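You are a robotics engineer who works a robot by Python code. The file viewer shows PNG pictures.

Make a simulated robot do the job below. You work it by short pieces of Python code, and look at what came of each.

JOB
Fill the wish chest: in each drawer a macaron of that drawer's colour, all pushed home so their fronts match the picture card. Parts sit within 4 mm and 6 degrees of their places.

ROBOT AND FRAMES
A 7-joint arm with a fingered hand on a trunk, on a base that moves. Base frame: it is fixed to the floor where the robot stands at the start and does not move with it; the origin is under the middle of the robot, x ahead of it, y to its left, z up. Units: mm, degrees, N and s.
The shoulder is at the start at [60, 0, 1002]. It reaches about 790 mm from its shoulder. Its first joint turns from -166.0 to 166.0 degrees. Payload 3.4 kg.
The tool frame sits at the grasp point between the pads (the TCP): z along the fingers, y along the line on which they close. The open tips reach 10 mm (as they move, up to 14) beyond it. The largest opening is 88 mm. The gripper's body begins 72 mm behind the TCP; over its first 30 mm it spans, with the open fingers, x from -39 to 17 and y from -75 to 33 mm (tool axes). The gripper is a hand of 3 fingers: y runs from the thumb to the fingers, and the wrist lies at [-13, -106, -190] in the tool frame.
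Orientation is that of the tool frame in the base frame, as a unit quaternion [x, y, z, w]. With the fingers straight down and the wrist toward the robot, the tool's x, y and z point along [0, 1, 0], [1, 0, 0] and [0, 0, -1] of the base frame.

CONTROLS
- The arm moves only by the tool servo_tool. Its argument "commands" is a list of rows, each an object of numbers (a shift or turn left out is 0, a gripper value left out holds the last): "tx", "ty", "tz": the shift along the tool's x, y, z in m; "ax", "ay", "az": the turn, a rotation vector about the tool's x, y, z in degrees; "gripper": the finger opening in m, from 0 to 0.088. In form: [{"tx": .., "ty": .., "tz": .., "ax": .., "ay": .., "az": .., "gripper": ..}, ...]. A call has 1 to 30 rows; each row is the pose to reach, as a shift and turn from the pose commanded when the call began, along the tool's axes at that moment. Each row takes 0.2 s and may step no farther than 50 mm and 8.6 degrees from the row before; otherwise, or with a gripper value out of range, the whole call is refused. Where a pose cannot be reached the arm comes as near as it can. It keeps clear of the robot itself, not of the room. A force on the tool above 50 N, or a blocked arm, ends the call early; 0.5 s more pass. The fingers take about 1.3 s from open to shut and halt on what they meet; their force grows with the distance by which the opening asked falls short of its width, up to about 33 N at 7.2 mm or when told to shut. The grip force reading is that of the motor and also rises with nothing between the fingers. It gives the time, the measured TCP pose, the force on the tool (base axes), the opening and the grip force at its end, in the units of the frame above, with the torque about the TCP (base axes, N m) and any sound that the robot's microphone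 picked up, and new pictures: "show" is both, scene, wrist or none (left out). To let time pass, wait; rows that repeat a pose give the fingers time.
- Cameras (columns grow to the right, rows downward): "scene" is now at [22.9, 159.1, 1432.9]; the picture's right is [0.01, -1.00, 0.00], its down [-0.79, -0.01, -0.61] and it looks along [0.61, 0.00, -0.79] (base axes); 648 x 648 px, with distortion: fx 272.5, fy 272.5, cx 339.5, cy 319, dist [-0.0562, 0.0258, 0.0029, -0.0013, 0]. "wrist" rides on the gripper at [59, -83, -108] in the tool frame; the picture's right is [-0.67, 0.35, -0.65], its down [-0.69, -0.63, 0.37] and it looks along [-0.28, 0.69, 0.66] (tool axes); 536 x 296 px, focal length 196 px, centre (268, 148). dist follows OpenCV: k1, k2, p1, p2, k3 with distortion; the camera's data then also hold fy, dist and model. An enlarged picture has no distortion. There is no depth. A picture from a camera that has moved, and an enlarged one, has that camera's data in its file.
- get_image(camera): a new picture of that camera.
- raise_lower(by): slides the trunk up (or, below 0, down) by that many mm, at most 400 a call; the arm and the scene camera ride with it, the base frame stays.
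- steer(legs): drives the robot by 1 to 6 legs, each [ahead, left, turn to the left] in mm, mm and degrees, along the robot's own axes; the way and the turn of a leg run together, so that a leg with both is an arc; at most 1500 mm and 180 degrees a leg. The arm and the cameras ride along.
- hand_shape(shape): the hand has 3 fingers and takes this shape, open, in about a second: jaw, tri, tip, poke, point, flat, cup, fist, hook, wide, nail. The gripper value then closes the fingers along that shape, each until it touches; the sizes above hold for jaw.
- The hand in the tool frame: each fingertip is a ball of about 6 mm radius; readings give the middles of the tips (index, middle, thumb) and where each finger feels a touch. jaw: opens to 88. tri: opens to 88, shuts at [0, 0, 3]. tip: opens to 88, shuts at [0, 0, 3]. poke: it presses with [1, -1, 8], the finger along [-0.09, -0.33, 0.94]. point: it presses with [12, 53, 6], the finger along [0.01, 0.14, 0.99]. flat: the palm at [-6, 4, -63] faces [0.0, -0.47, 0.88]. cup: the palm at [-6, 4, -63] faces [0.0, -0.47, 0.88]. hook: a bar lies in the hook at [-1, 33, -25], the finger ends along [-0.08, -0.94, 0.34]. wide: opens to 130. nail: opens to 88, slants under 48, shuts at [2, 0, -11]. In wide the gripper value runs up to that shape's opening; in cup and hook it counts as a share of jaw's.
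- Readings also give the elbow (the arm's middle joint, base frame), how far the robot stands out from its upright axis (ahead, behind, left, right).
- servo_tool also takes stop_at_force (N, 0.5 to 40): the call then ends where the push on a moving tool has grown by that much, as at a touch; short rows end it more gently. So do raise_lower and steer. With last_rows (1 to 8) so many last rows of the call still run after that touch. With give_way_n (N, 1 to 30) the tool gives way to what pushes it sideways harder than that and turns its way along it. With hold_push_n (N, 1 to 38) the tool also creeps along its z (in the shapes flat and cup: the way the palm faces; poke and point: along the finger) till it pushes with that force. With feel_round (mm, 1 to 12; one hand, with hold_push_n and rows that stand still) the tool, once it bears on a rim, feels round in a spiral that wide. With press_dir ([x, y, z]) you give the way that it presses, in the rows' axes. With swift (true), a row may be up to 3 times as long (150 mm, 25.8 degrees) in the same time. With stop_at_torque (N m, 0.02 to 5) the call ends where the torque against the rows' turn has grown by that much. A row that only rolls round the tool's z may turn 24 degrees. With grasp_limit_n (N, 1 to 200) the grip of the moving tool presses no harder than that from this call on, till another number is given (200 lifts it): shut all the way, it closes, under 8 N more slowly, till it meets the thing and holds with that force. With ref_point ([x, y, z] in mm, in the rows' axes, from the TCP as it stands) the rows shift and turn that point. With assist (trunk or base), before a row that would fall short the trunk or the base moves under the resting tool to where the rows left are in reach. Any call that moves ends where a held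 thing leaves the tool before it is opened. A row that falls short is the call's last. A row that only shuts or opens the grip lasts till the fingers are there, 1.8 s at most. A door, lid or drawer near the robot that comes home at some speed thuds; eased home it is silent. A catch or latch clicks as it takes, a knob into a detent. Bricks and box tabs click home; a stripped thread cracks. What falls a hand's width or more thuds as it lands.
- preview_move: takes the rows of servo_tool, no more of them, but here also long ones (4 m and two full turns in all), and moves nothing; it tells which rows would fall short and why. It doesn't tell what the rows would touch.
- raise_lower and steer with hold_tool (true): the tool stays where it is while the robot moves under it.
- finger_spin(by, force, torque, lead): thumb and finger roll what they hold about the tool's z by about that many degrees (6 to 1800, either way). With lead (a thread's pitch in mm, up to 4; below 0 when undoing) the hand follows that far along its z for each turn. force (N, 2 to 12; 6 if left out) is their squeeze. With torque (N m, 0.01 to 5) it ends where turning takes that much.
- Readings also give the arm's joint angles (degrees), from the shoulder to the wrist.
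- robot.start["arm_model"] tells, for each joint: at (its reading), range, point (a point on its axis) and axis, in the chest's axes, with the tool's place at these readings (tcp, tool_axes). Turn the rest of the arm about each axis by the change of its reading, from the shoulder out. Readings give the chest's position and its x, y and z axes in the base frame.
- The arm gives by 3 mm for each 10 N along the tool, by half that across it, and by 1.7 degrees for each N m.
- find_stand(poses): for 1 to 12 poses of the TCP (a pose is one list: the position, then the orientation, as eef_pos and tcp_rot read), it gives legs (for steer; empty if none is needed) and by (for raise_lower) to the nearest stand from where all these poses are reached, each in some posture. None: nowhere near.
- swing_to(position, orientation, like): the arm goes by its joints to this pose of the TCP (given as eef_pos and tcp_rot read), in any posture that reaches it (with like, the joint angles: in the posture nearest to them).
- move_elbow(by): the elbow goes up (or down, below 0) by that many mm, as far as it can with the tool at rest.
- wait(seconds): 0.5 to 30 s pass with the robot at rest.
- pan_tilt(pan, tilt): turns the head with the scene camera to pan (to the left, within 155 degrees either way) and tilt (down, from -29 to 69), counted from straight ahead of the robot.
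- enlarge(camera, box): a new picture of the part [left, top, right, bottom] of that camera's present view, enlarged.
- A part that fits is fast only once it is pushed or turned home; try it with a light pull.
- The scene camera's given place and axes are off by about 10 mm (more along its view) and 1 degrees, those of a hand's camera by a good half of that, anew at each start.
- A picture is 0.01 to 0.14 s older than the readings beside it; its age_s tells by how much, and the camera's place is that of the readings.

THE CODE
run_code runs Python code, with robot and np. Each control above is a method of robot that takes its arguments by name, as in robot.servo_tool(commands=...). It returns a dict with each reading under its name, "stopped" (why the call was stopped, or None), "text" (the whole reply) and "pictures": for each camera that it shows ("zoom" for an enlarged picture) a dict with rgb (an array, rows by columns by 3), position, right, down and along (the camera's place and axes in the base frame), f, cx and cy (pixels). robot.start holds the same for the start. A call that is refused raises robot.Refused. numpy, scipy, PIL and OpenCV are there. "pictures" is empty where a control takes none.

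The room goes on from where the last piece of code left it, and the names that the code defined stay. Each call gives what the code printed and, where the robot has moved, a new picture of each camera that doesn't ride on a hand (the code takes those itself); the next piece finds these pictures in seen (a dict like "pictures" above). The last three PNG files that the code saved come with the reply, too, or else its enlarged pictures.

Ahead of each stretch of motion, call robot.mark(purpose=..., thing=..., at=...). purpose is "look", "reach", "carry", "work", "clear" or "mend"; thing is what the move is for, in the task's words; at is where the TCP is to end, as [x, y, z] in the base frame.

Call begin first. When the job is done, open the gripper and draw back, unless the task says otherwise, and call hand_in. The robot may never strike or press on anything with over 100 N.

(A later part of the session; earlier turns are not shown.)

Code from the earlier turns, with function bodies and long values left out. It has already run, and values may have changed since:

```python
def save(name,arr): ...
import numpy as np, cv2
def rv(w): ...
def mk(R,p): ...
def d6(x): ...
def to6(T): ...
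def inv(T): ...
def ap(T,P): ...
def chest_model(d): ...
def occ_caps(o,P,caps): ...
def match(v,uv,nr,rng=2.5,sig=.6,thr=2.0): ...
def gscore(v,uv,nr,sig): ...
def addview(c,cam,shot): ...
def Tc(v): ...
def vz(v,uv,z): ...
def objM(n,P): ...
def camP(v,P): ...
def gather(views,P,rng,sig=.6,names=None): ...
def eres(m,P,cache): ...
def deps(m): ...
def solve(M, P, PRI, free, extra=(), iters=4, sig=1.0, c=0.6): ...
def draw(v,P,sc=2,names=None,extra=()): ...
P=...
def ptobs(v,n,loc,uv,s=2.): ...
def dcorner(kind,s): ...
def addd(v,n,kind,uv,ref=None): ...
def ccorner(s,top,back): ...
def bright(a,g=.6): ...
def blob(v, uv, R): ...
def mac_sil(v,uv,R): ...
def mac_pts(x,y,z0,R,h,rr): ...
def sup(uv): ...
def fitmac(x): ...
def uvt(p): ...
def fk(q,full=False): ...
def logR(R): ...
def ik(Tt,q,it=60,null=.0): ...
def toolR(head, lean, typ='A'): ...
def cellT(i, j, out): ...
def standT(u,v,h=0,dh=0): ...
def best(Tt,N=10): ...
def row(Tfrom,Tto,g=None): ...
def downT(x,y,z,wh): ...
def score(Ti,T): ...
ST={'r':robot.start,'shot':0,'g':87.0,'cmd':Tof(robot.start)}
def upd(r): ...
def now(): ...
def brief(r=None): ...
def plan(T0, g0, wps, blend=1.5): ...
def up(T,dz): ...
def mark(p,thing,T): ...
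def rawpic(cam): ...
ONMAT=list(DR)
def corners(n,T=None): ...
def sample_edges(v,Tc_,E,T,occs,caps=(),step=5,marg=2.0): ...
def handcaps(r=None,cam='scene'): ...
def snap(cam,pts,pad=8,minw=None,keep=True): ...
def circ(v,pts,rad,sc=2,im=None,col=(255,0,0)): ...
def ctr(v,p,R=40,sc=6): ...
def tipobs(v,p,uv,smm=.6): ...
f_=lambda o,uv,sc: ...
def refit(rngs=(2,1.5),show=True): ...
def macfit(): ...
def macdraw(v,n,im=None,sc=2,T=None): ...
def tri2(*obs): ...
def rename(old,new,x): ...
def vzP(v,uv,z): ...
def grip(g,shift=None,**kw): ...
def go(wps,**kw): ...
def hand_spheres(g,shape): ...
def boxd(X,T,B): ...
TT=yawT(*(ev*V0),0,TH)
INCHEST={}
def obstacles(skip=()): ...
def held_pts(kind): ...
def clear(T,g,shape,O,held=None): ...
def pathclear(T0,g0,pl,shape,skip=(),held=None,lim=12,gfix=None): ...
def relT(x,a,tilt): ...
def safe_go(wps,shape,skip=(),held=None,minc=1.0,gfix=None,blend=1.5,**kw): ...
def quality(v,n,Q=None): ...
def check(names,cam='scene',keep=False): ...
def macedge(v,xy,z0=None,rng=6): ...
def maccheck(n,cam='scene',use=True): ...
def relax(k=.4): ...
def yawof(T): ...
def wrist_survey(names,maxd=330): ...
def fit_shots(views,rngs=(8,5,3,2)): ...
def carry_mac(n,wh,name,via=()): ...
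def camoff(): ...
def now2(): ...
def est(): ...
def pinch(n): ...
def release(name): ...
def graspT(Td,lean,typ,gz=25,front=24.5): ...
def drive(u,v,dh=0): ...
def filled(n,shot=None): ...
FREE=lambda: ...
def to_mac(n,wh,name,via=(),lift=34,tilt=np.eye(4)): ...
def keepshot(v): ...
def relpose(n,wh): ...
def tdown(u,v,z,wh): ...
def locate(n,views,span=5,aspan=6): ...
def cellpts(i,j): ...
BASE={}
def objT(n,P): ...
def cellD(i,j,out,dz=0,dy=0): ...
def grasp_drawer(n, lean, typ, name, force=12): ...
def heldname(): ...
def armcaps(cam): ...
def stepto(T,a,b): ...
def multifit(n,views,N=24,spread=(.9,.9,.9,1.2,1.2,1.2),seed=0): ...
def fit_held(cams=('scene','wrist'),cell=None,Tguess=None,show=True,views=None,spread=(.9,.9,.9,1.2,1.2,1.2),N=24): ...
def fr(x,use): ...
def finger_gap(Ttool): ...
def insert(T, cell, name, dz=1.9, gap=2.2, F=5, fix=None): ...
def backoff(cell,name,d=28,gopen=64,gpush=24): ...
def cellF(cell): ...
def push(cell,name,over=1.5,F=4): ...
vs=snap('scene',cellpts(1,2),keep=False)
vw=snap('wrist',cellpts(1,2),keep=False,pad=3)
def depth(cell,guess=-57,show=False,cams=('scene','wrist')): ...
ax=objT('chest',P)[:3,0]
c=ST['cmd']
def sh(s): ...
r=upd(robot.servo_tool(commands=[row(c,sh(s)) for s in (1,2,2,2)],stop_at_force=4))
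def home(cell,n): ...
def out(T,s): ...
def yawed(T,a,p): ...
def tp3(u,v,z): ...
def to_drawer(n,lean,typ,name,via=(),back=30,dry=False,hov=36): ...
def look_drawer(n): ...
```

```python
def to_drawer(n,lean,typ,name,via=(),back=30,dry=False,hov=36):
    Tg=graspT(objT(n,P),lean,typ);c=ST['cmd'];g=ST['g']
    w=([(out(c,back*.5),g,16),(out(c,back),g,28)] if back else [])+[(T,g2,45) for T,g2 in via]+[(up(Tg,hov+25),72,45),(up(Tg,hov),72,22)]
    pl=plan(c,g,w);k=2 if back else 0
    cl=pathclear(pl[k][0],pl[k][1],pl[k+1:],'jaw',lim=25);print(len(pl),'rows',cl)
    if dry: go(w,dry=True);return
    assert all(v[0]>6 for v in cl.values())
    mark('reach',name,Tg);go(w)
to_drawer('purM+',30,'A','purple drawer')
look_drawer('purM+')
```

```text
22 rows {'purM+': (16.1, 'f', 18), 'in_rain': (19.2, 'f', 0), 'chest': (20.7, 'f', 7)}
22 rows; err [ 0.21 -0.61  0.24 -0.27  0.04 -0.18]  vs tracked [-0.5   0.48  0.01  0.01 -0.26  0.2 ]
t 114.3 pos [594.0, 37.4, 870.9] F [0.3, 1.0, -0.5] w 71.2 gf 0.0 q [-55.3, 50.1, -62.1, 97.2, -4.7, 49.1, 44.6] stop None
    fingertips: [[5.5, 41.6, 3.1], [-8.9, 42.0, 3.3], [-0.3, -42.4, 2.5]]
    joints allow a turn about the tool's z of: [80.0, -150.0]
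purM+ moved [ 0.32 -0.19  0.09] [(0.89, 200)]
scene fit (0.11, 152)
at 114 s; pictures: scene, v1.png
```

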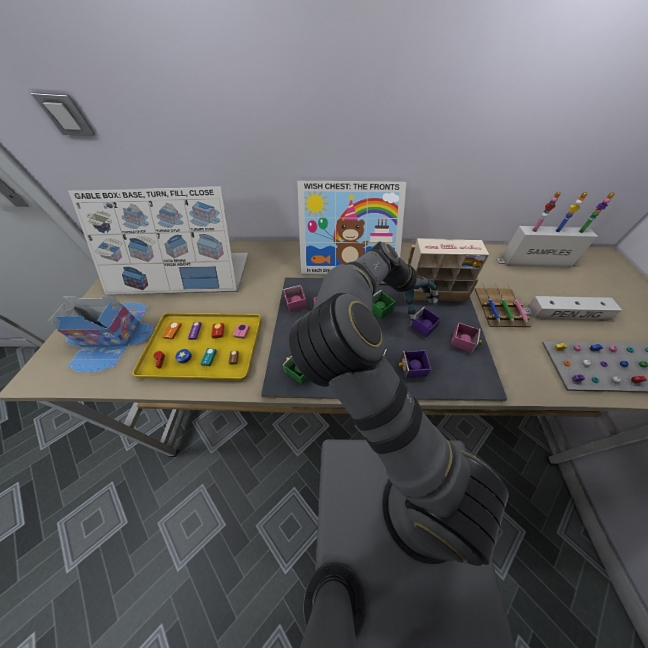

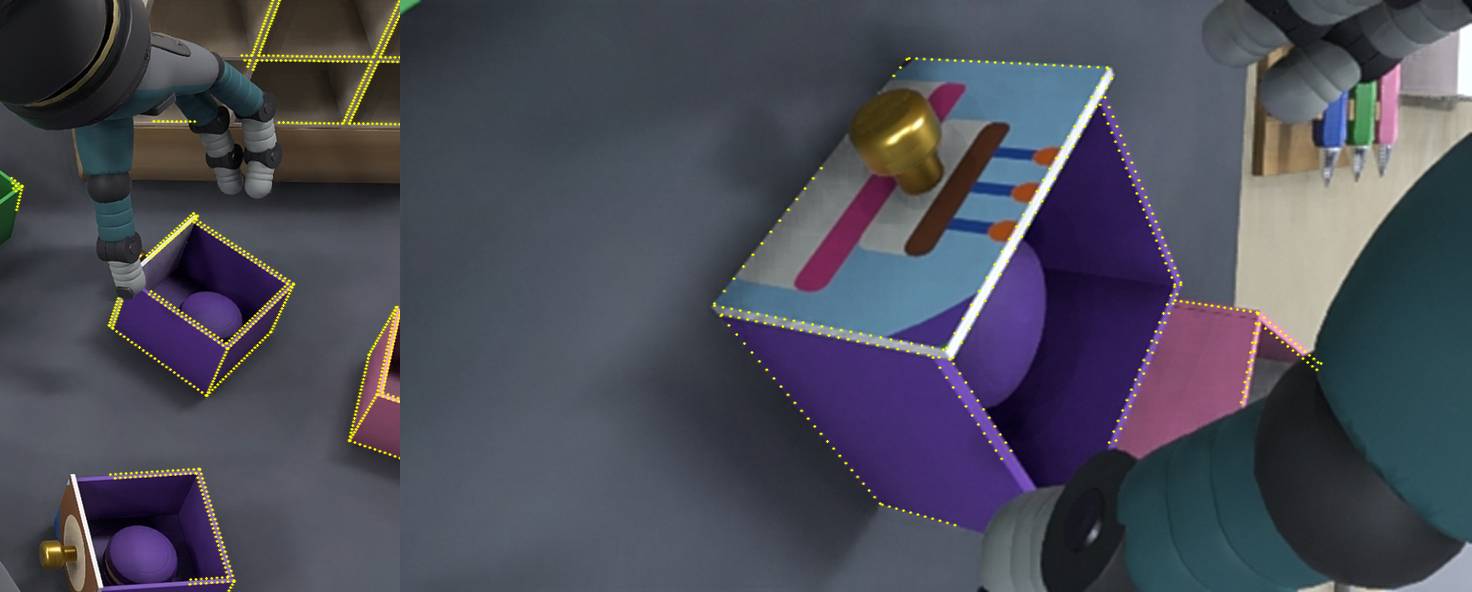

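```python
def grasp_drawer(n,lean,typ,name,force=12):
    Td=objT(n,P);Tg=graspT(Td,lean,typ);ST['lean']=lean;ST['typ']=typ
    ref=ST['cmd']@d6(to6(inv(ST['cmd'])@est())*.75);ST['cmd']=ref
    pl=plan(ref,ST['g'],[(up(Tg,20),68,20),(Tg,64,12)],1.)
    cl=pathclear(ref,ST['g'],pl,'jaw');print(cl);assert all(v[0]>2.5 for v in cl.values())
    rows=[row(ref,T,g) for T,g in pl]+[row(ref,Tg,64),row(ref,Tg,0),row(ref,Tg,0)]
    mark('reach',name,Tg)
    upd(robot.servo_tool(commands=rows,grasp_limit_n=force));ST['g']=0;ST['cmd']=Tg;print('err',to6(inv(Tg)@now()));brief()
    assert 44<ST['r']['gripper_width']<60
    ONMAT.remove(n);ST['held']=n;ST['G']=inv(est())@Td
def carry_drawer(cell,name,via=(),lift=52,dry=False,pre=7,far=26):
    G=ST['G'];c=ST['cmd'];Tpre=cellD(*cell,pre,2.2)@inv(G)
    w=([(up(c,8),None,8),(up(c,lift),None,26)] if lift else [])+[(T,None,45) for T in via]+[(cellD(*cell,far,2.2 if cell[1] else 12)@inv(G),None,42),(Tpre,None,11)]
    pl=plan(c,0,w);cl=pathclear(c,52,pl,'jaw',skip=['table'],held=('dr',G),gfix=52,lim=20);print(len(pl),'rows',cl)
    if dry: go(w,dry=True);return
    assert all(v[0]>4.5 for v in cl.values())
    mark('carry',name,Tpre);go(w)
grasp_drawer('purM+',30,'A','cake drawer')
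carry_drawer((1,1),'cake drawer')
T,vv=fit_held(cell=(1,1),spread=(1.2,1.2,1.2,1.5,1.5,1.5),N=40)
```

```text
{'purM+': (5.6, 'f', 3)}
err [ 1.08 -1.15  0.48  0.33  0.09 -0.  ]
t 116.9 pos [593.4, 39.0, 833.7] F [-0.3, 0.2, 0.3] w 47.2 gf 11.9 q [-53.5, 53.9, -59.1, 97.8, -3.0, 45.5, 46.7] stop None
    mean force: [0.08, -0.09, 0.08]
    fingertips: [[4.9, 28.5, 4.6], [-9.0, 29.7, 3.4], [-0.1, -31.0, 3.0]]
    touch: [[4.5, 24.7, 4.9], [-8.9, 24.9, 2.1], [0.0, -26.7, 2.6]]
    joints allow a turn about the tool's z of: [80.0, -160.0]
24 rows {'in_rain': (10.4, 'o', 23), 'chest': (6.9, 'o', 23)}
24 rows; err [-0.52 -0.68 -0.23  0.28  0.18 -0.02]  vs tracked [ 0.71 -0.5  -0.14 -0.27  0.1   0.17]
t 123.0 pos [654.3, -77.2, 924.6] F [0.8, -0.9, -0.8] w 46.5 gf 12.1 q [79.9, 62.2, 75.5, 78.0, -14.6, 66.3, -119.9] stop None
    fingertips: [[4.9, 28.5, 4.6], [-8.5, 28.2, 2.5], [-0.1, -31.0, 3.0]]
    touch: [[5.3, 25.5, 3.5], [-9.3, 25.4, 3.3], [0.7, -27.1, 3.8]]
    joints allow a turn about the tool's z of: [360.0, -90.0]
held [ 2.63  1.42 -0.95  0.25 -1.22  0.48] sd [0.14 0.09 0.13 0.17 0.17 0.12] scores [np.float64(0.79), np.float64(0.71), np.float64(0.6), np.float64(0.56), np.float64(0.5)] fit [('s', (0.89, 74), (0.83, 463)), ('w', (0.86, 108), (1.0, 52)), ('w', (0.83, 81), (0.97, 89))]
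   shots [('scene', array([-0.02,  0.1 , -0.02,  0.  , -0.01, -0.05])), ('wrist', array([ 0.11, -0.28,  0.04,  0.09,  0.02,  0.03]))]
   in cell frame [10.08  1.38  0.88 -0.05 -1.31  0.48] back edge y,z [1.17 0.26]
at 123 s; pictures: scene, v1.png
```

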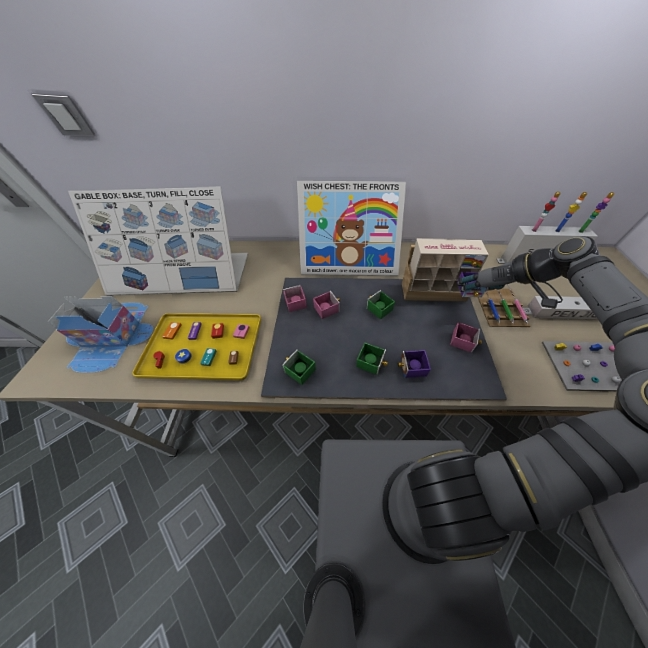

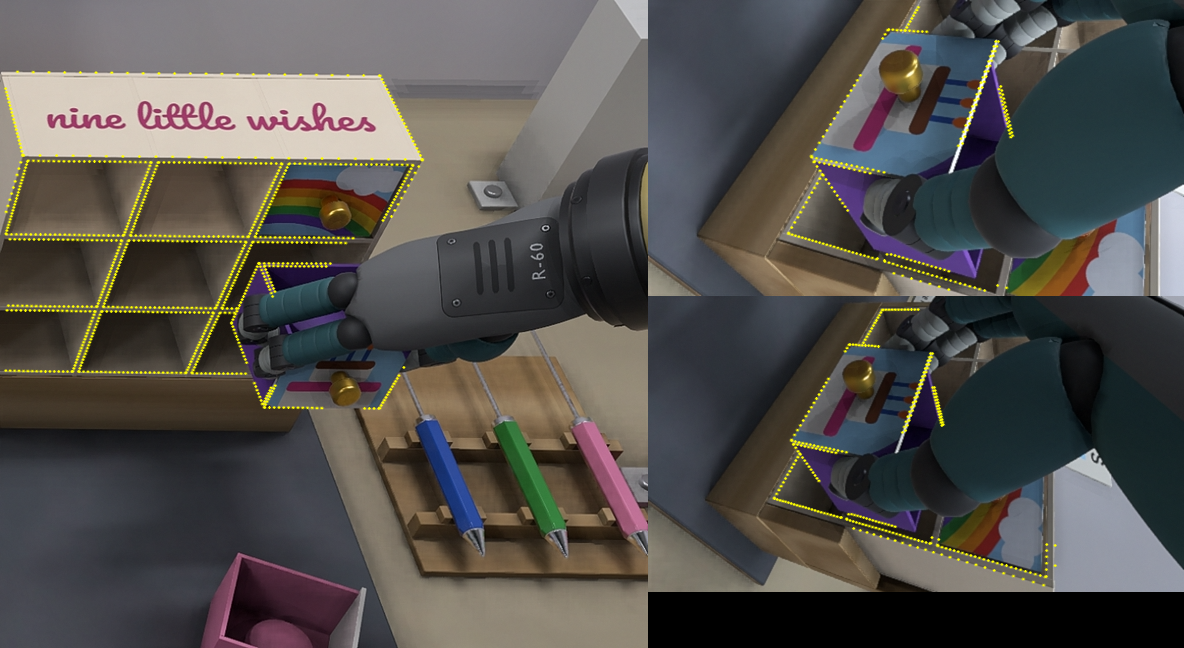

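```python
print('elbow',ST['r']['elbow'],uvt(ST['r']['elbow']))
r=insert(T,(1,1),'cake drawer')
vs=snap('scene',np.r_[cellpts(1,1),corners('x',est()@ST['G'])],keep=False);vw=snap('wrist',corners('x',est()@ST['G']),keep=False,pad=3)
save('v1',np.hstack([vs.rgb[28:620,74:574],cv2.resize(vw.rgb,None,fx=2,fy=2,interpolation=cv2.INTER_CUBIC)]))
```

```text
elbow [292.9, -224.3, 1115.9] [-299.38 -131.99]
insert to -27.5
t 125.3 pos [691.0, -63.8, 923.5] F [-0.4, 0.1, -0.6] w 45.9 gf 12.1 q [71.4, 65.0, 73.2, 68.1, -15.5, 67.2, -119.6] stop None
    fingertips: [[4.7, 26.6, 4.5], [-8.3, 29.0, 3.8], [-0.1, -31.0, 3.0]]
    touch: [[5.3, 24.6, 3.5], [-8.9, 24.1, 4.5], [0.7, -28.0, 3.4]]
    joints allow a turn about the tool's z of: [360.0, -80.0]
drawer by the readings [-28.99  -0.8    0.9   -0.15  -0.07  -0.02]
at 125 s; pictures: scene, v1.png
```

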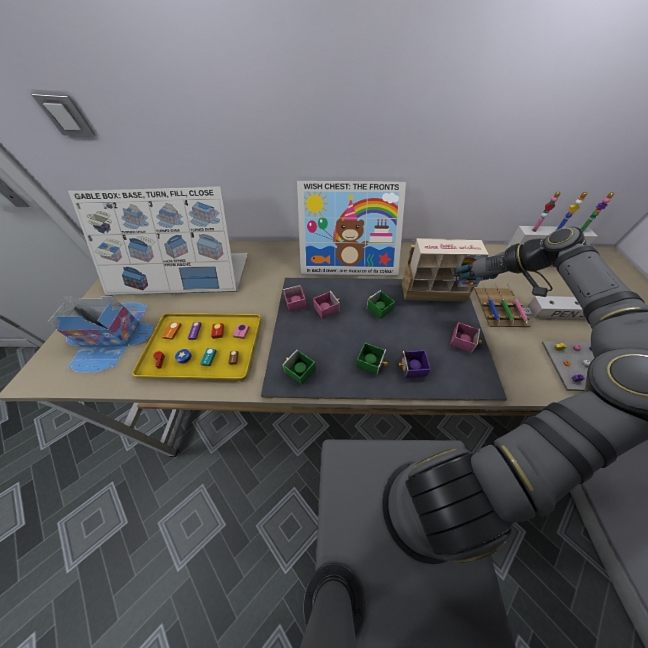

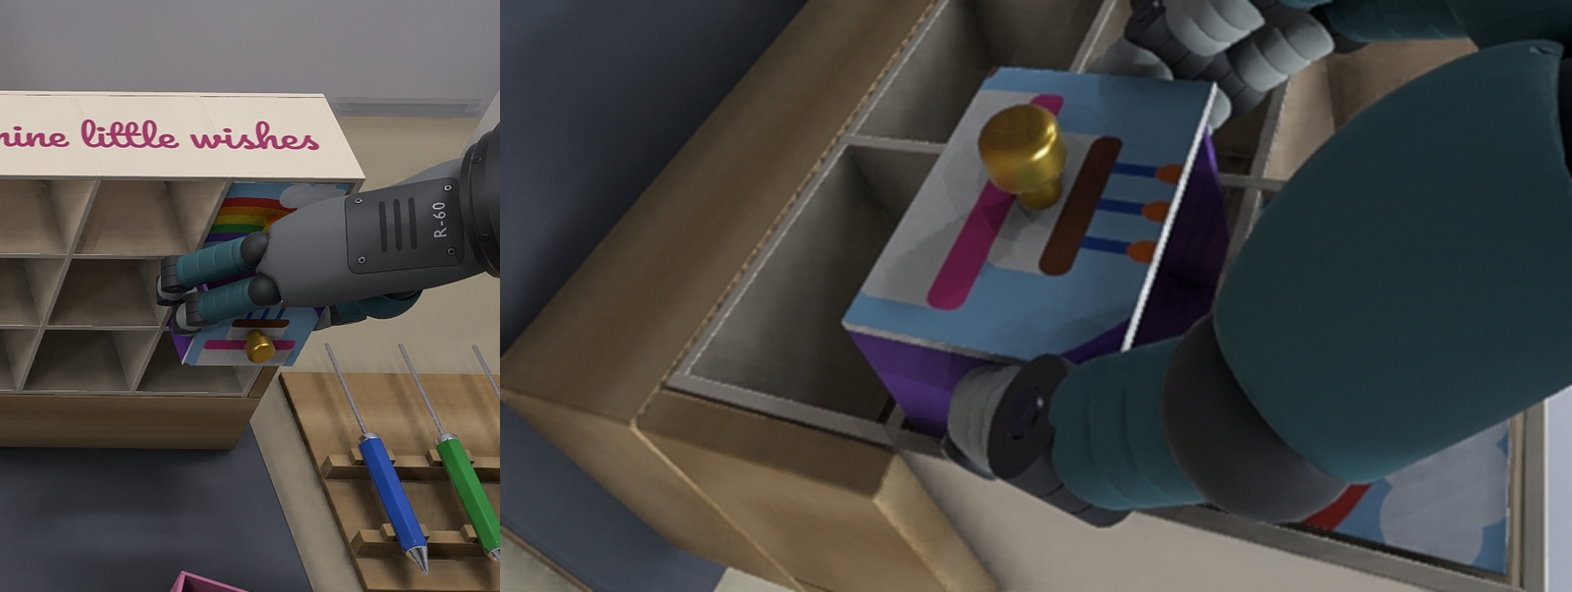

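```python
def backoff(cell,name,gopen=63,gpush=24):
    c=ST['cmd'];e=est();F=inv(cellF(cell));front=ap(F@e@ST['G'],[29,0,20])[0];tx=ap(F@e,ST['r']['fingertips'])[:,0].min();d=front+10-tx
    X=to6(F@e);dy=-X[1]*.7;print('front',round(front,1),'tip',round(tx,1),'back by',round(d,1))
    ay=objT('chest',P)[:3,1]
    def sh(s,y=0): T=out(c,s);T[:3,3]+=ay*y;return T
    pl=[(c,gopen),(sh(d*.25),gopen),(sh(d*.65),gopen),(sh(d*.92,dy*.7),gopen),(sh(d,dy),gopen-6),(sh(d,dy),gpush)]
    cl=pathclear(c,52,pl,'jaw');print(cl);assert all(v[0]>-1 for v in cl.values())
    mark('work',name,sh(d,dy));upd(robot.servo_tool(commands=[row(c,T,g) for T,g in pl]));ST['g']=gpush;ST['cmd']=sh(d,dy);brief()
    print('tips in cell frame',ap(F@est(),ST['r']['fingertips']).ravel())
def push(cell,name,tipx=1.2,F=3.5):
    e=est();tp_=ap(inv(cellF(cell))@e,ST['r']['fingertips']);d=tp_[:,0].min()-tipx
    ss=list(np.linspace(0,d-6,int(np.ceil((d-6)/4.9))+1)[1:])+[d-3.5,d-2,d-1,d,d]
    cl=pathclear(e,ST['g'],[(out(e,-(d-5)),ST['g'])],'jaw');print(cl);assert all(v[0]>0.5 for v in cl.values())
    mark('work',name,out(e,-d));r=upd(robot.servo_tool(commands=[row(e,out(e,-s)) for s in ss],stop_at_force=F));brief()
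    ST['cmd']=est() if r['stopped'] else out(e,-d)
    print('tips in cell frame',ap(inv(cellF(cell))@est(),ST['r']['fingertips']).ravel(),'push',np.array(r['ft_force'])@objT('chest',P)[:3,0])
def peek(cell,name='v1'):
    pts=np.r_[cellpts(*cell),ap(cellF(cell),[[45,0,20]])]
    vs=snap('scene',pts,keep=False);vw=snap('wrist',pts,keep=False,pad=3)
    save(name,np.hstack([vs.rgb[28:620,74:574],cv2.resize(vw.rgb,None,fx=2,fy=2,interpolation=cv2.INTER_CUBIC)]))
backoff((1,1),'cake drawer');peek((1,1),'v1')
T,vv=fit_held(cell=(1,1),Tguess=cellD(1,1,-29),spread=(1,.4,1,.4,3,.8),show=False)
X=to6(inv(cellT(1,1,0))@T)
if X[0]<-24 and abs(X[4])<9:
    push((1,1),'cake drawer');peek((1,1),'v2')
```

```text
front 26.9 tip 8.2 back by 28.7
{'chest': (3.2, 'f', 0)}
t 129.0 pos [664.0, -74.3, 926.0] F [-0.1, 0.3, -0.3] w 24.9 gf 0.0 q [78.7, 62.6, 75.1, 76.8, -14.3, 65.2, -120.3] stop None
    fingertips: [[5.2, 17.6, 2.6], [-9.1, 18.6, 2.7], [-0.4, -18.2, 2.1]]
    joints allow a turn about the tool's z of: [360.0, -90.0]
tips in cell frame [ 49.28 -16.51  23.13  36.99 -17.35  30.45  45.15  19.35  26.35]
held [ 0.4   0.09 -0.05  0.09 -0.06 -0.31] sd [0.16 0.15 0.13 0.14 0.27 0.2 ] scores [np.float64(0.83), np.float64(0.82), np.float64(0.82), np.float64(0.82), np.float64(0.82)] fit [('s', (0.68, 47), (0.83, 484)), ('w', (0.95, 86), (0.97, 138)), ('w', (0.93, 56), (0.91, 150))]
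   shots [('scene', array([-0.2 ,  0.14, -0.16,  0.01, -0.01, -0.03])), ('wrist', array([ 1.11, -0.15, -0.05,  0.09, -0.11, -0.01]))]
   in cell frame [-28.6    0.09  -0.05   0.09  -0.06  -0.31] back edge y,z [ 0.2  -0.08]
{'in_rain': (6.4, 'f', 0), 'chest': (3.0, 'f', 0)}
t 132.1 pos [696.7, -63.2, 925.6] F [-3.4, -0.7, 0.1] w 24.1 gf 0.0 q [69.5, 65.4, 72.4, 65.2, -15.3, 68.4, -119.9] stop stopped in row 12: the force on the tool changed by as much as was asked; the commanded pose now lies on the row's line, as far along as the tool got
    fingertips: [[5.2, 17.6, 2.6], [-9.0, 16.7, 3.7], [-0.2, -19.1, 1.7]]
    touch: [-, [-13.2, 15.3, 9.9], -]
    joints allow a turn about the tool's z of: [360.0, -80.0]
    stopped in row 12: the force on the tool changed by as much as was asked; the commanded pose now lies on the row's line, as far along as the tool got
tips in cell frame [ 15.02 -17.25  23.08   2.3  -16.21  29.47  11.21  19.5   26.56] push 3.4576363761654036
at 132 s; pictures: scene, v1.png, v2.png
```

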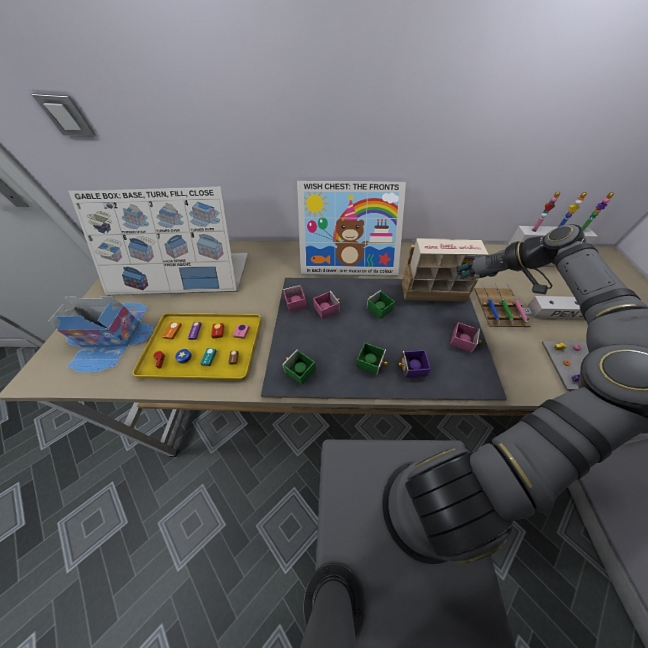

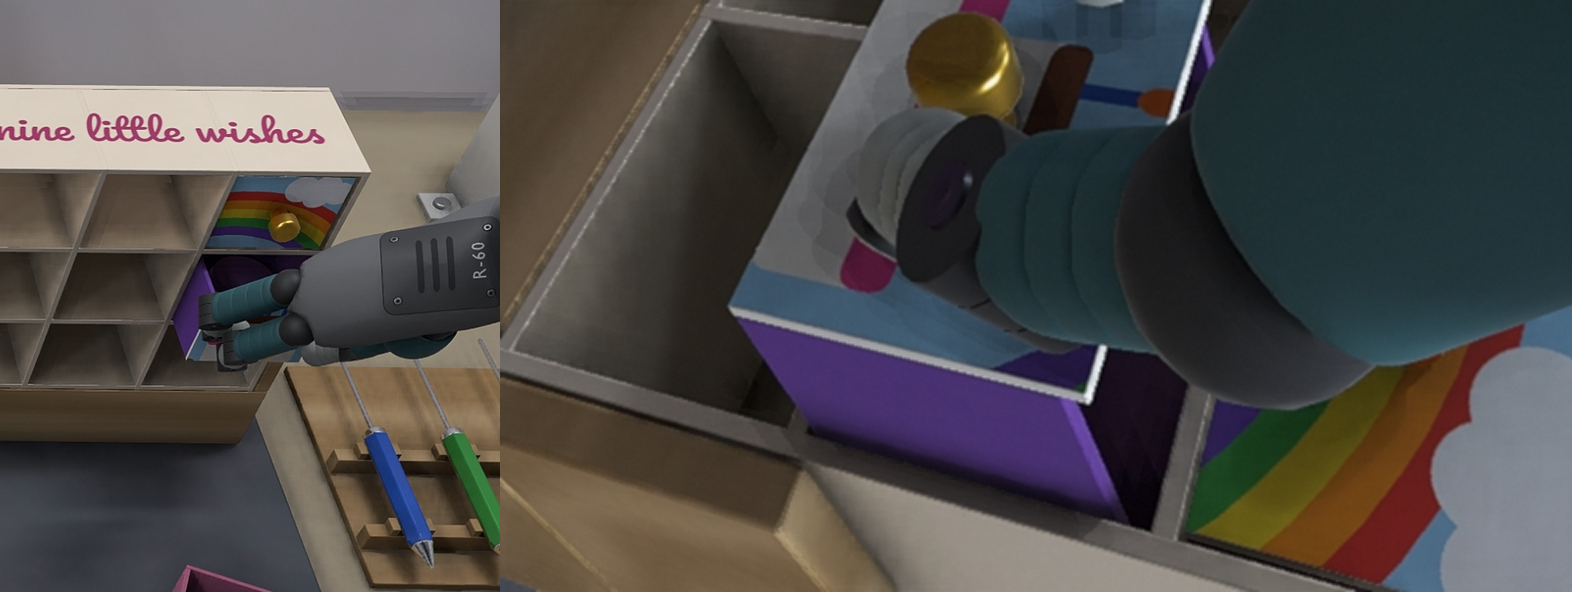

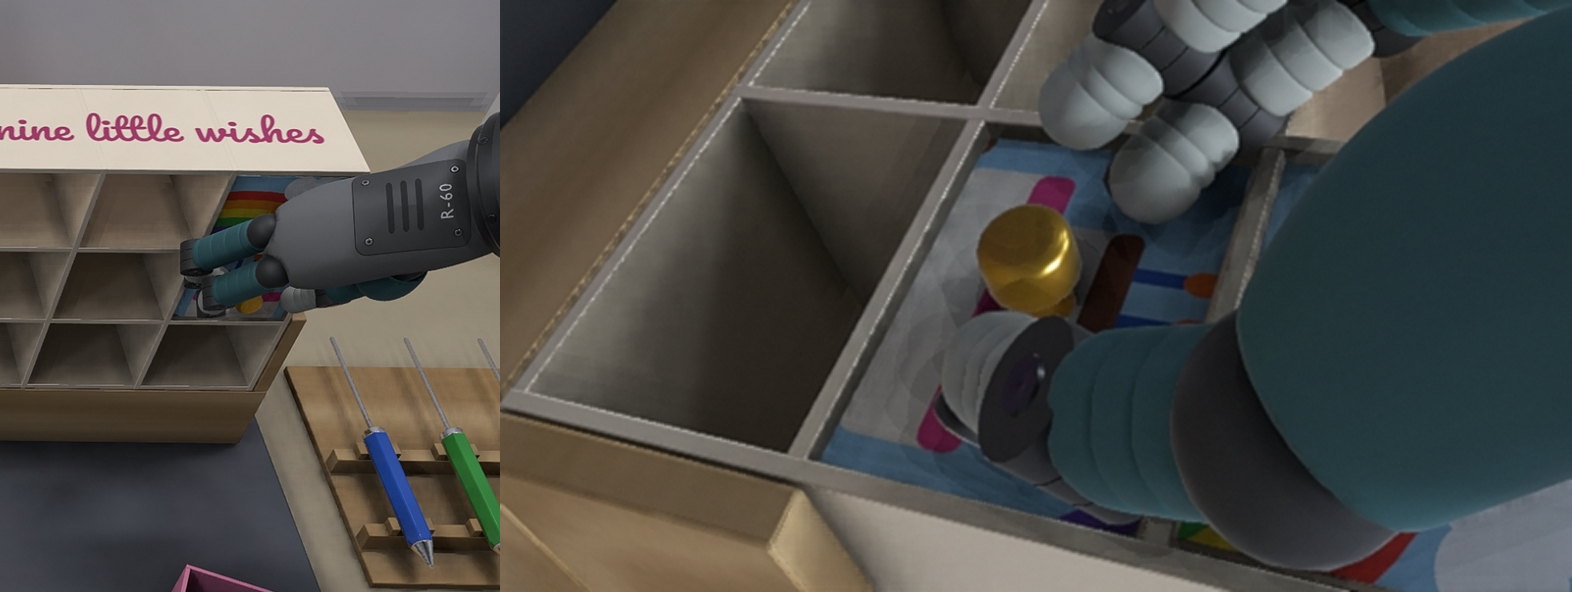

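```python
home((1,1),'cake')
def prevseq(n,cell,lean,typ,c=None):
    c=ST['cmd'];Td=objT(n,P);Tg=graspT(Td,lean,typ);G=inv(Tg)@Td
    seq=[out(c,30),up(Tg,50),Tg,up(Tg,52),cellD(*cell,20,5)@inv(G),cellD(*cell,-30,2)@inv(G),cellD(*cell,-40,2)@inv(G)]
    print(n,lean,typ,robot.preview_move(commands=[row(c,T) for T in seq])['text'])
prevseq('star+',(1,0),30,'A');prevseq('star+',(1,0),38,'B');prevseq('face+',(0,1),30,'A')
check(['star+','face+','belly+']);
```

```text
star+ 30 A would fall short: row 4 (row 4: joint 6, 7 at its end (1 is at the shoulder); short by 9.0 mm and 0.0 degrees; another posture of the arm reaches the last pose; with assist the robot looks for a place from which the rows are in reach)
fingertips at the last pose, as now bent (base frame): [[692.0, -45.0, 874.0], [704.0, -43.0, 881.0], [706.0, -80.0, 878.0]]
star+ 38 B every row is in reach
fingertips at the last pose, as now bent (base frame): [[713.0, -77.0, 880.0], [702.0, -79.0, 872.0], [698.0, -42.0, 878.0]]
face+ 30 A every row is in reach
fingertips at the last pose, as now bent (base frame): [[676.0, 9.0, 919.0], [688.0, 12.0, 926.0], [690.0, -25.0, 923.0]]
star+ scene shift [-0.44 -0.42  0.02] fit (0.99, 180)
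face+ scene shift [-0.38 -0.49  0.08] fit (0.96, 186)
belly+ scene shift [-0.25 -0.35  0.  ] fit (0.98, 188)
at 132 s; pictures: scene, 370_zoom.png, 371_zoom.png, 372_zoom.png
```

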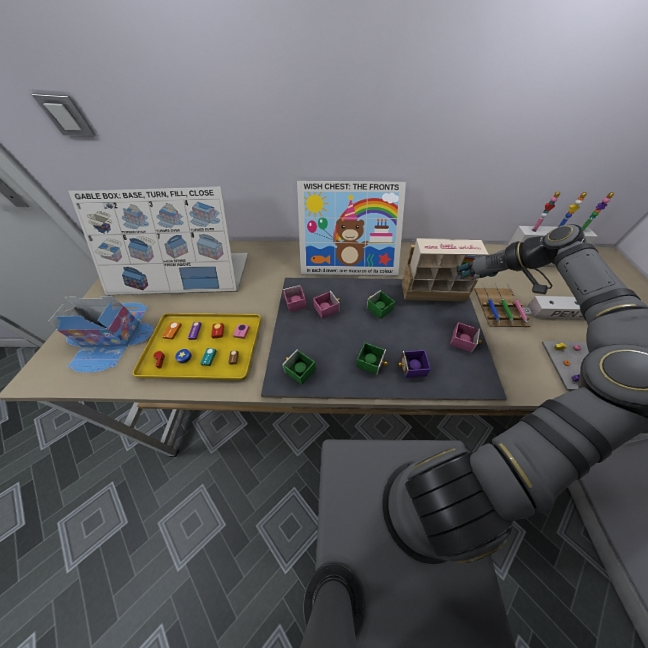

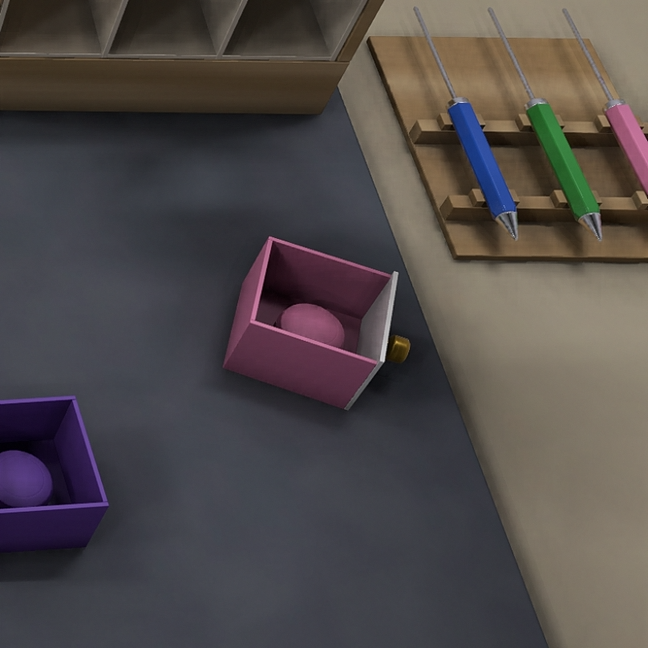

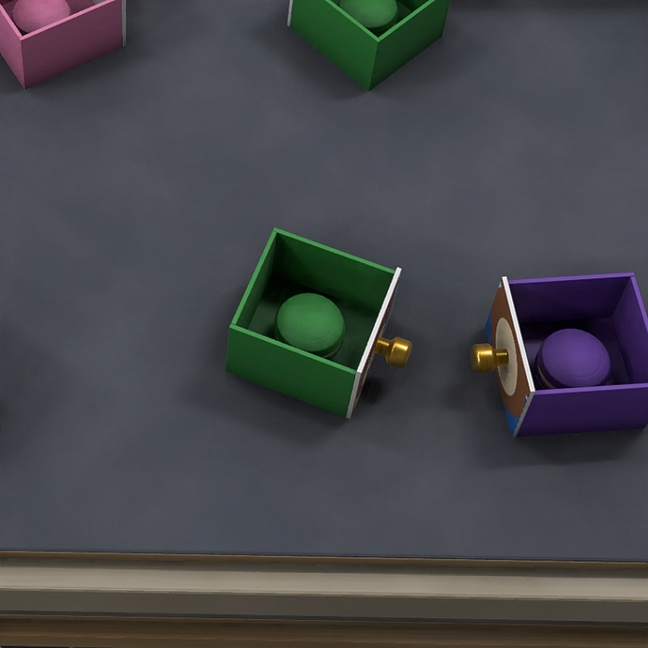

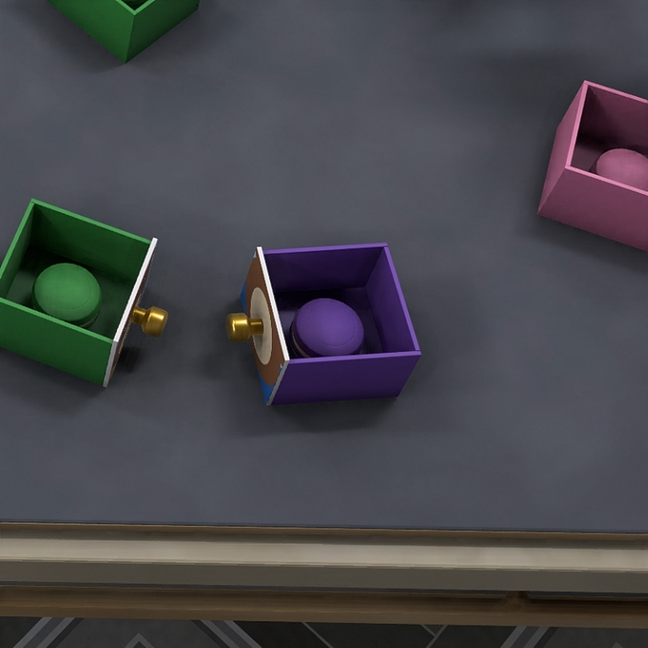

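```python
to_drawer('face+',30,'A','bear-face drawer');print('elbow',ST['r']['elbow'])
look_drawer('face+')
```

```text
13 rows {'face+': (16.1, 'f', 9)}
13 rows; err [ 0.92 -0.37  1.72  0.12 -0.03 -0.  ]  vs tracked [-0.62 -0.95 -1.63  0.01 -0.12 -0.  ]
t 135.3 pos [427.3, 113.4, 872.4] F [0.5, 0.2, 0.1] w 71.9 gf 0.1 q [72.6, 63.5, 83.4, 113.8, -19.7, 77.1, -143.9] stop None
    fingertips: [[4.7, 41.2, 2.8], [-8.9, 41.8, 2.5], [0.6, -41.6, 3.3]]
    joints allow a turn about the tool's z of: [100.0, -80.0]
elbow [319.4, -206.3, 1113.2]
face+ moved [ 0.84 -0.72  0.28] [(0.91, 199)]
scene fit (0.32, 114)
at 135 s; pictures: scene, v1.png
```

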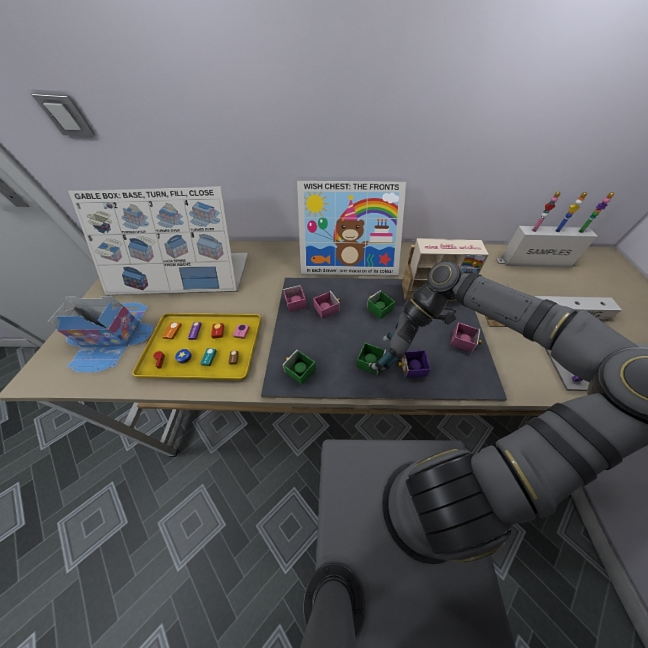

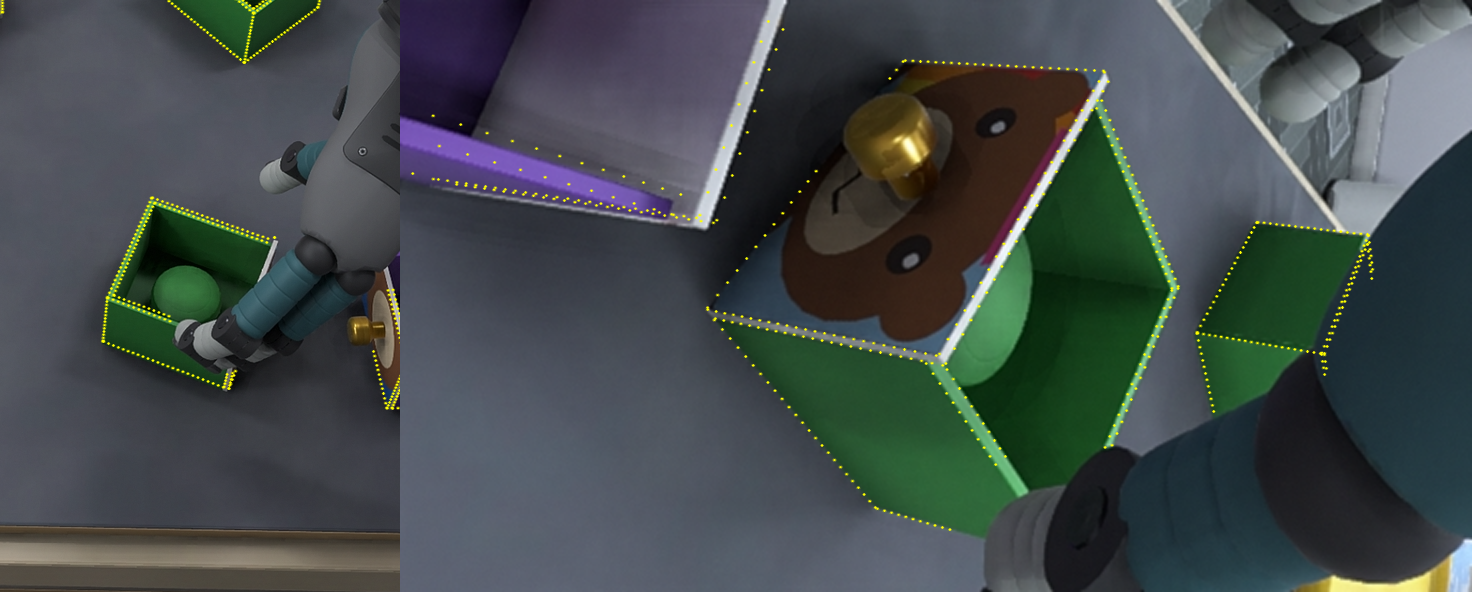

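```python
P['d_face+']-=np.array([.5,-.4,.15])
grasp_drawer('face+',30,'A','bear-face drawer')
carry_drawer((0,1),'bear-face drawer')
T,vv=fit_held(cell=(0,1),spread=(1.3,1.2,1.2,1.5,1.5,1.5),N=60)
```

```text
{'face+': (5.6, 'f', 3)}
err [0.14 0.38 0.48 0.14 0.13 0.  ]
t 137.9 pos [426.4, 113.6, 834.2] F [-0.5, 0.6, 0.1] w 47.4 gf 12.1 q [70.6, 65.9, 78.1, 114.5, -23.4, 73.3, -145.5] stop None
    mean force: [0.01, -0.03, 0.12]
    fingertips: [[5.5, 27.2, 3.0], [-9.4, 27.6, 3.3], [-0.3, -33.4, 3.3]]
    touch: [[4.7, 23.3, 2.6], [-8.7, 23.7, 3.0], [0.0, -29.2, 3.2]]
    joints allow a turn about the tool's z of: [110.0, -80.0]
15 rows {'belly+': (19.9, 'f', 0), 'in_rain': (11.3, 'o', 14), 'in_cake': (9.9, 'o', 14), 'chest': (7.0, 'o', 14)}
15 rows; err [-0.72 -1.14 -0.98  0.    0.37  0.07]  vs tracked [ 1.38 -0.88  0.35 -0.13  0.35 -0.01]
t 141.3 pos [637.6, -22.4, 922.9] F [-0.6, 0.0, 0.2] w 46.6 gf 12.0 q [80.3, 57.0, 75.9, 89.0, -11.5, 57.7, -116.5] stop None
    fingertips: [[4.4, 25.4, 3.2], [-8.8, 27.2, 3.7], [-0.3, -33.4, 3.3]]
    touch: [[5.3, 22.4, 2.4], [-8.6, 23.0, 2.6], [-0.2, -28.7, 2.7]]
    joints allow a turn about the tool's z of: [360.0, -100.0]
held [ 0.15  2.99 -0.4   0.3  -0.67  0.08] sd [0.15 0.11 0.13 0.19 0.16 0.16] scores [np.float64(0.65), np.float64(0.58), np.float64(0.53), np.float64(0.52), np.float64(0.51)] fit [('s', (0.73, 62), (0.76, 359)), ('w', (0.73, 101), (0.86, 64)), ('w', (0.81, 90), (0.9, 146))]
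   shots [('wrist', array([ 0.06, -0.02, -0.65,  0.08,  0.08,  0.02])), ('scene', array([-0.15,  0.04, -0.53, -0.02, -0.01, -0.06]))]
   in cell frame [ 8.29  3.24  0.69  0.21 -0.96  0.18] back edge y,z [3.08 0.24]
at 141 s; pictures: scene, v1.png
```

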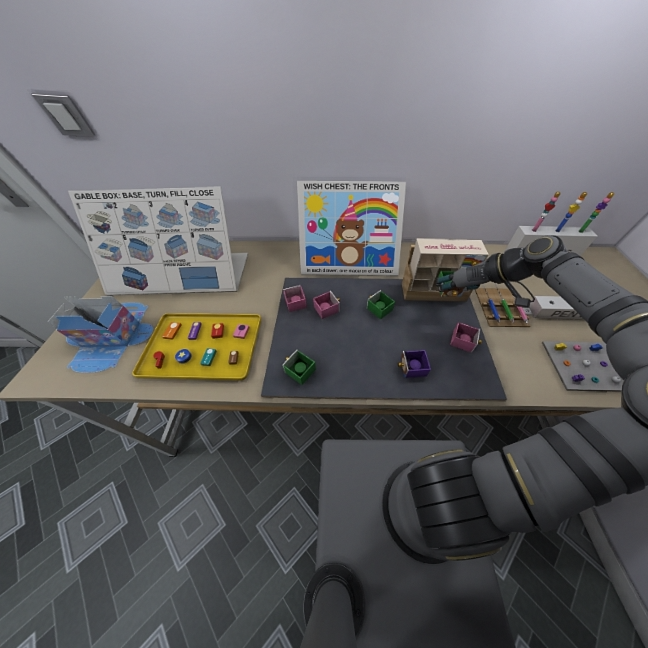

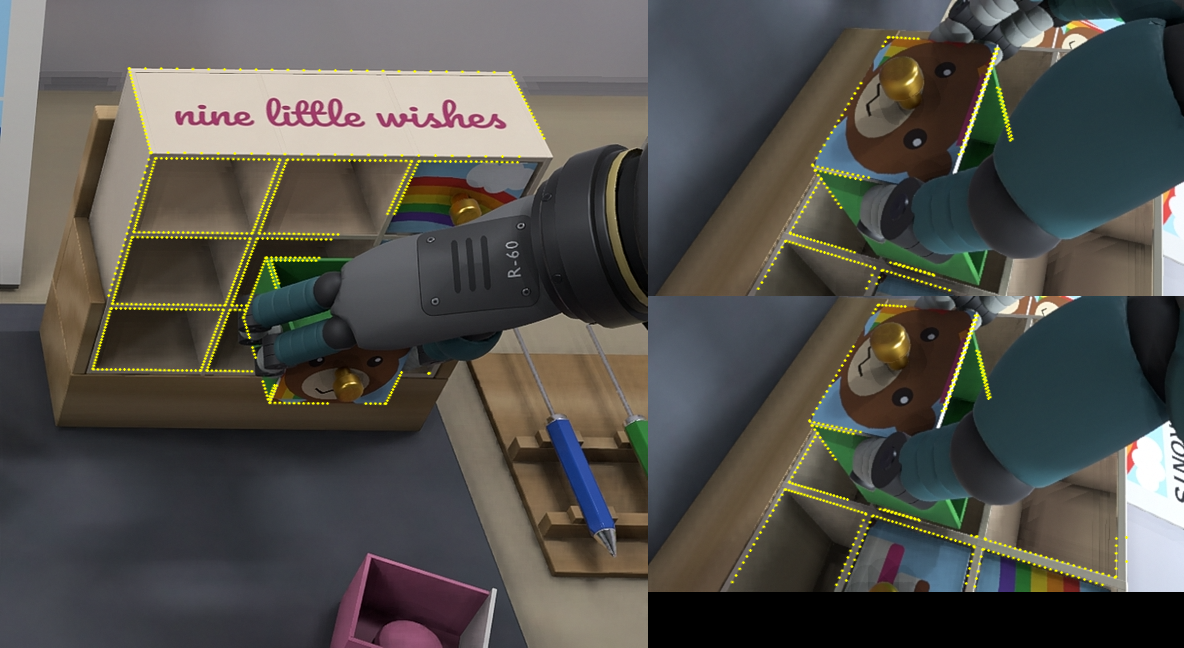

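```python
def refine(T,vv,cell,N=40,show=False):
    return fit_held(cell=cell,Tguess=T,views=vv,spread=(.7,.7,.7,1,1,1),N=N,show=show)[0]
def align(T,cell,name,to=3.,dz=2.2):
    e=est();G=inv(e)@T;ST['G']=G;ST['cmd']=e;o=(inv(cellT(*cell,0))@T)[0,3];Tt=cellD(*cell,to,dz)@inv(G)
    mark('carry',name,Tt);rows=[row(e,cellD(*cell,(o+to)/2+.5,dz)@inv(G)),row(e,Tt)]
    upd(robot.servo_tool(commands=rows));ST['cmd']=Tt;brief()
T=refine(T,vv,(0,1))
align(T,(0,1),'bear-face drawer')
T,vv=fit_held(cell=(0,1),spread=(.7,.7,.7,1,1,1),N=40)
```

```text
held [ 0.55 -0.41  0.59 -0.4   0.36  0.92] sd [0.15 0.11 0.14 0.19 0.18 0.16] scores [np.float64(0.71), np.float64(0.69), np.float64(0.69), np.float64(0.69), np.float64(0.69)] fit [('s', (0.78, 63), (0.76, 359)), ('w', (0.81, 96), (0.86, 63)), ('w', (0.82, 84), (0.9, 146))]
   shots [('wrist', array([ 0.14, -0.04, -0.61,  0.07,  0.07,  0.04])), ('scene', array([-0.16,  0.09, -0.56, -0.02, -0.01, -0.06]))]
   in cell frame [ 8.84  2.82  1.29 -0.2  -0.59  1.1 ] back edge y,z [2.37 1.01]
t 142.2 pos [642.7, -16.2, 924.4] F [-0.1, -0.2, -0.6] w 46.6 gf 12.1 q [79.7, 56.4, 75.7, 89.6, -11.7, 55.4, -115.5] stop None
    fingertips: [[4.4, 25.4, 3.2], [-8.8, 27.2, 3.7], [-0.3, -33.4, 3.3]]
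    touch: [[5.1, 22.9, 3.1], [-8.5, 22.5, 3.5], [-0.1, -29.3, 2.8]]
    joints allow a turn about the tool's z of: [360.0, -110.0]
held [ 0.92  0.97 -0.52  0.06  0.05  0.02] sd [0.15 0.09 0.14 0.18 0.18 0.12] scores [np.float64(0.65), np.float64(0.64), np.float64(0.64), np.float64(0.64), np.float64(0.64)] fit [('s', (0.69, 54), (0.8, 342)), ('w', (0.81, 103), (0.93, 91)), ('w', (0.82, 93), (0.97, 158))]
   shots [('scene', array([-0.1 ,  0.33, -0.34,  0.03, -0.02, -0.  ])), ('wrist', array([-0.44, -0.44, -1.  ,  0.07, -0.06,  0.08]))]
   in cell frame [ 2.43  0.49  2.36  0.47  0.13 -0.2 ] back edge y,z [0.43 2.42]
at 142 s; pictures: scene, v1.png
```

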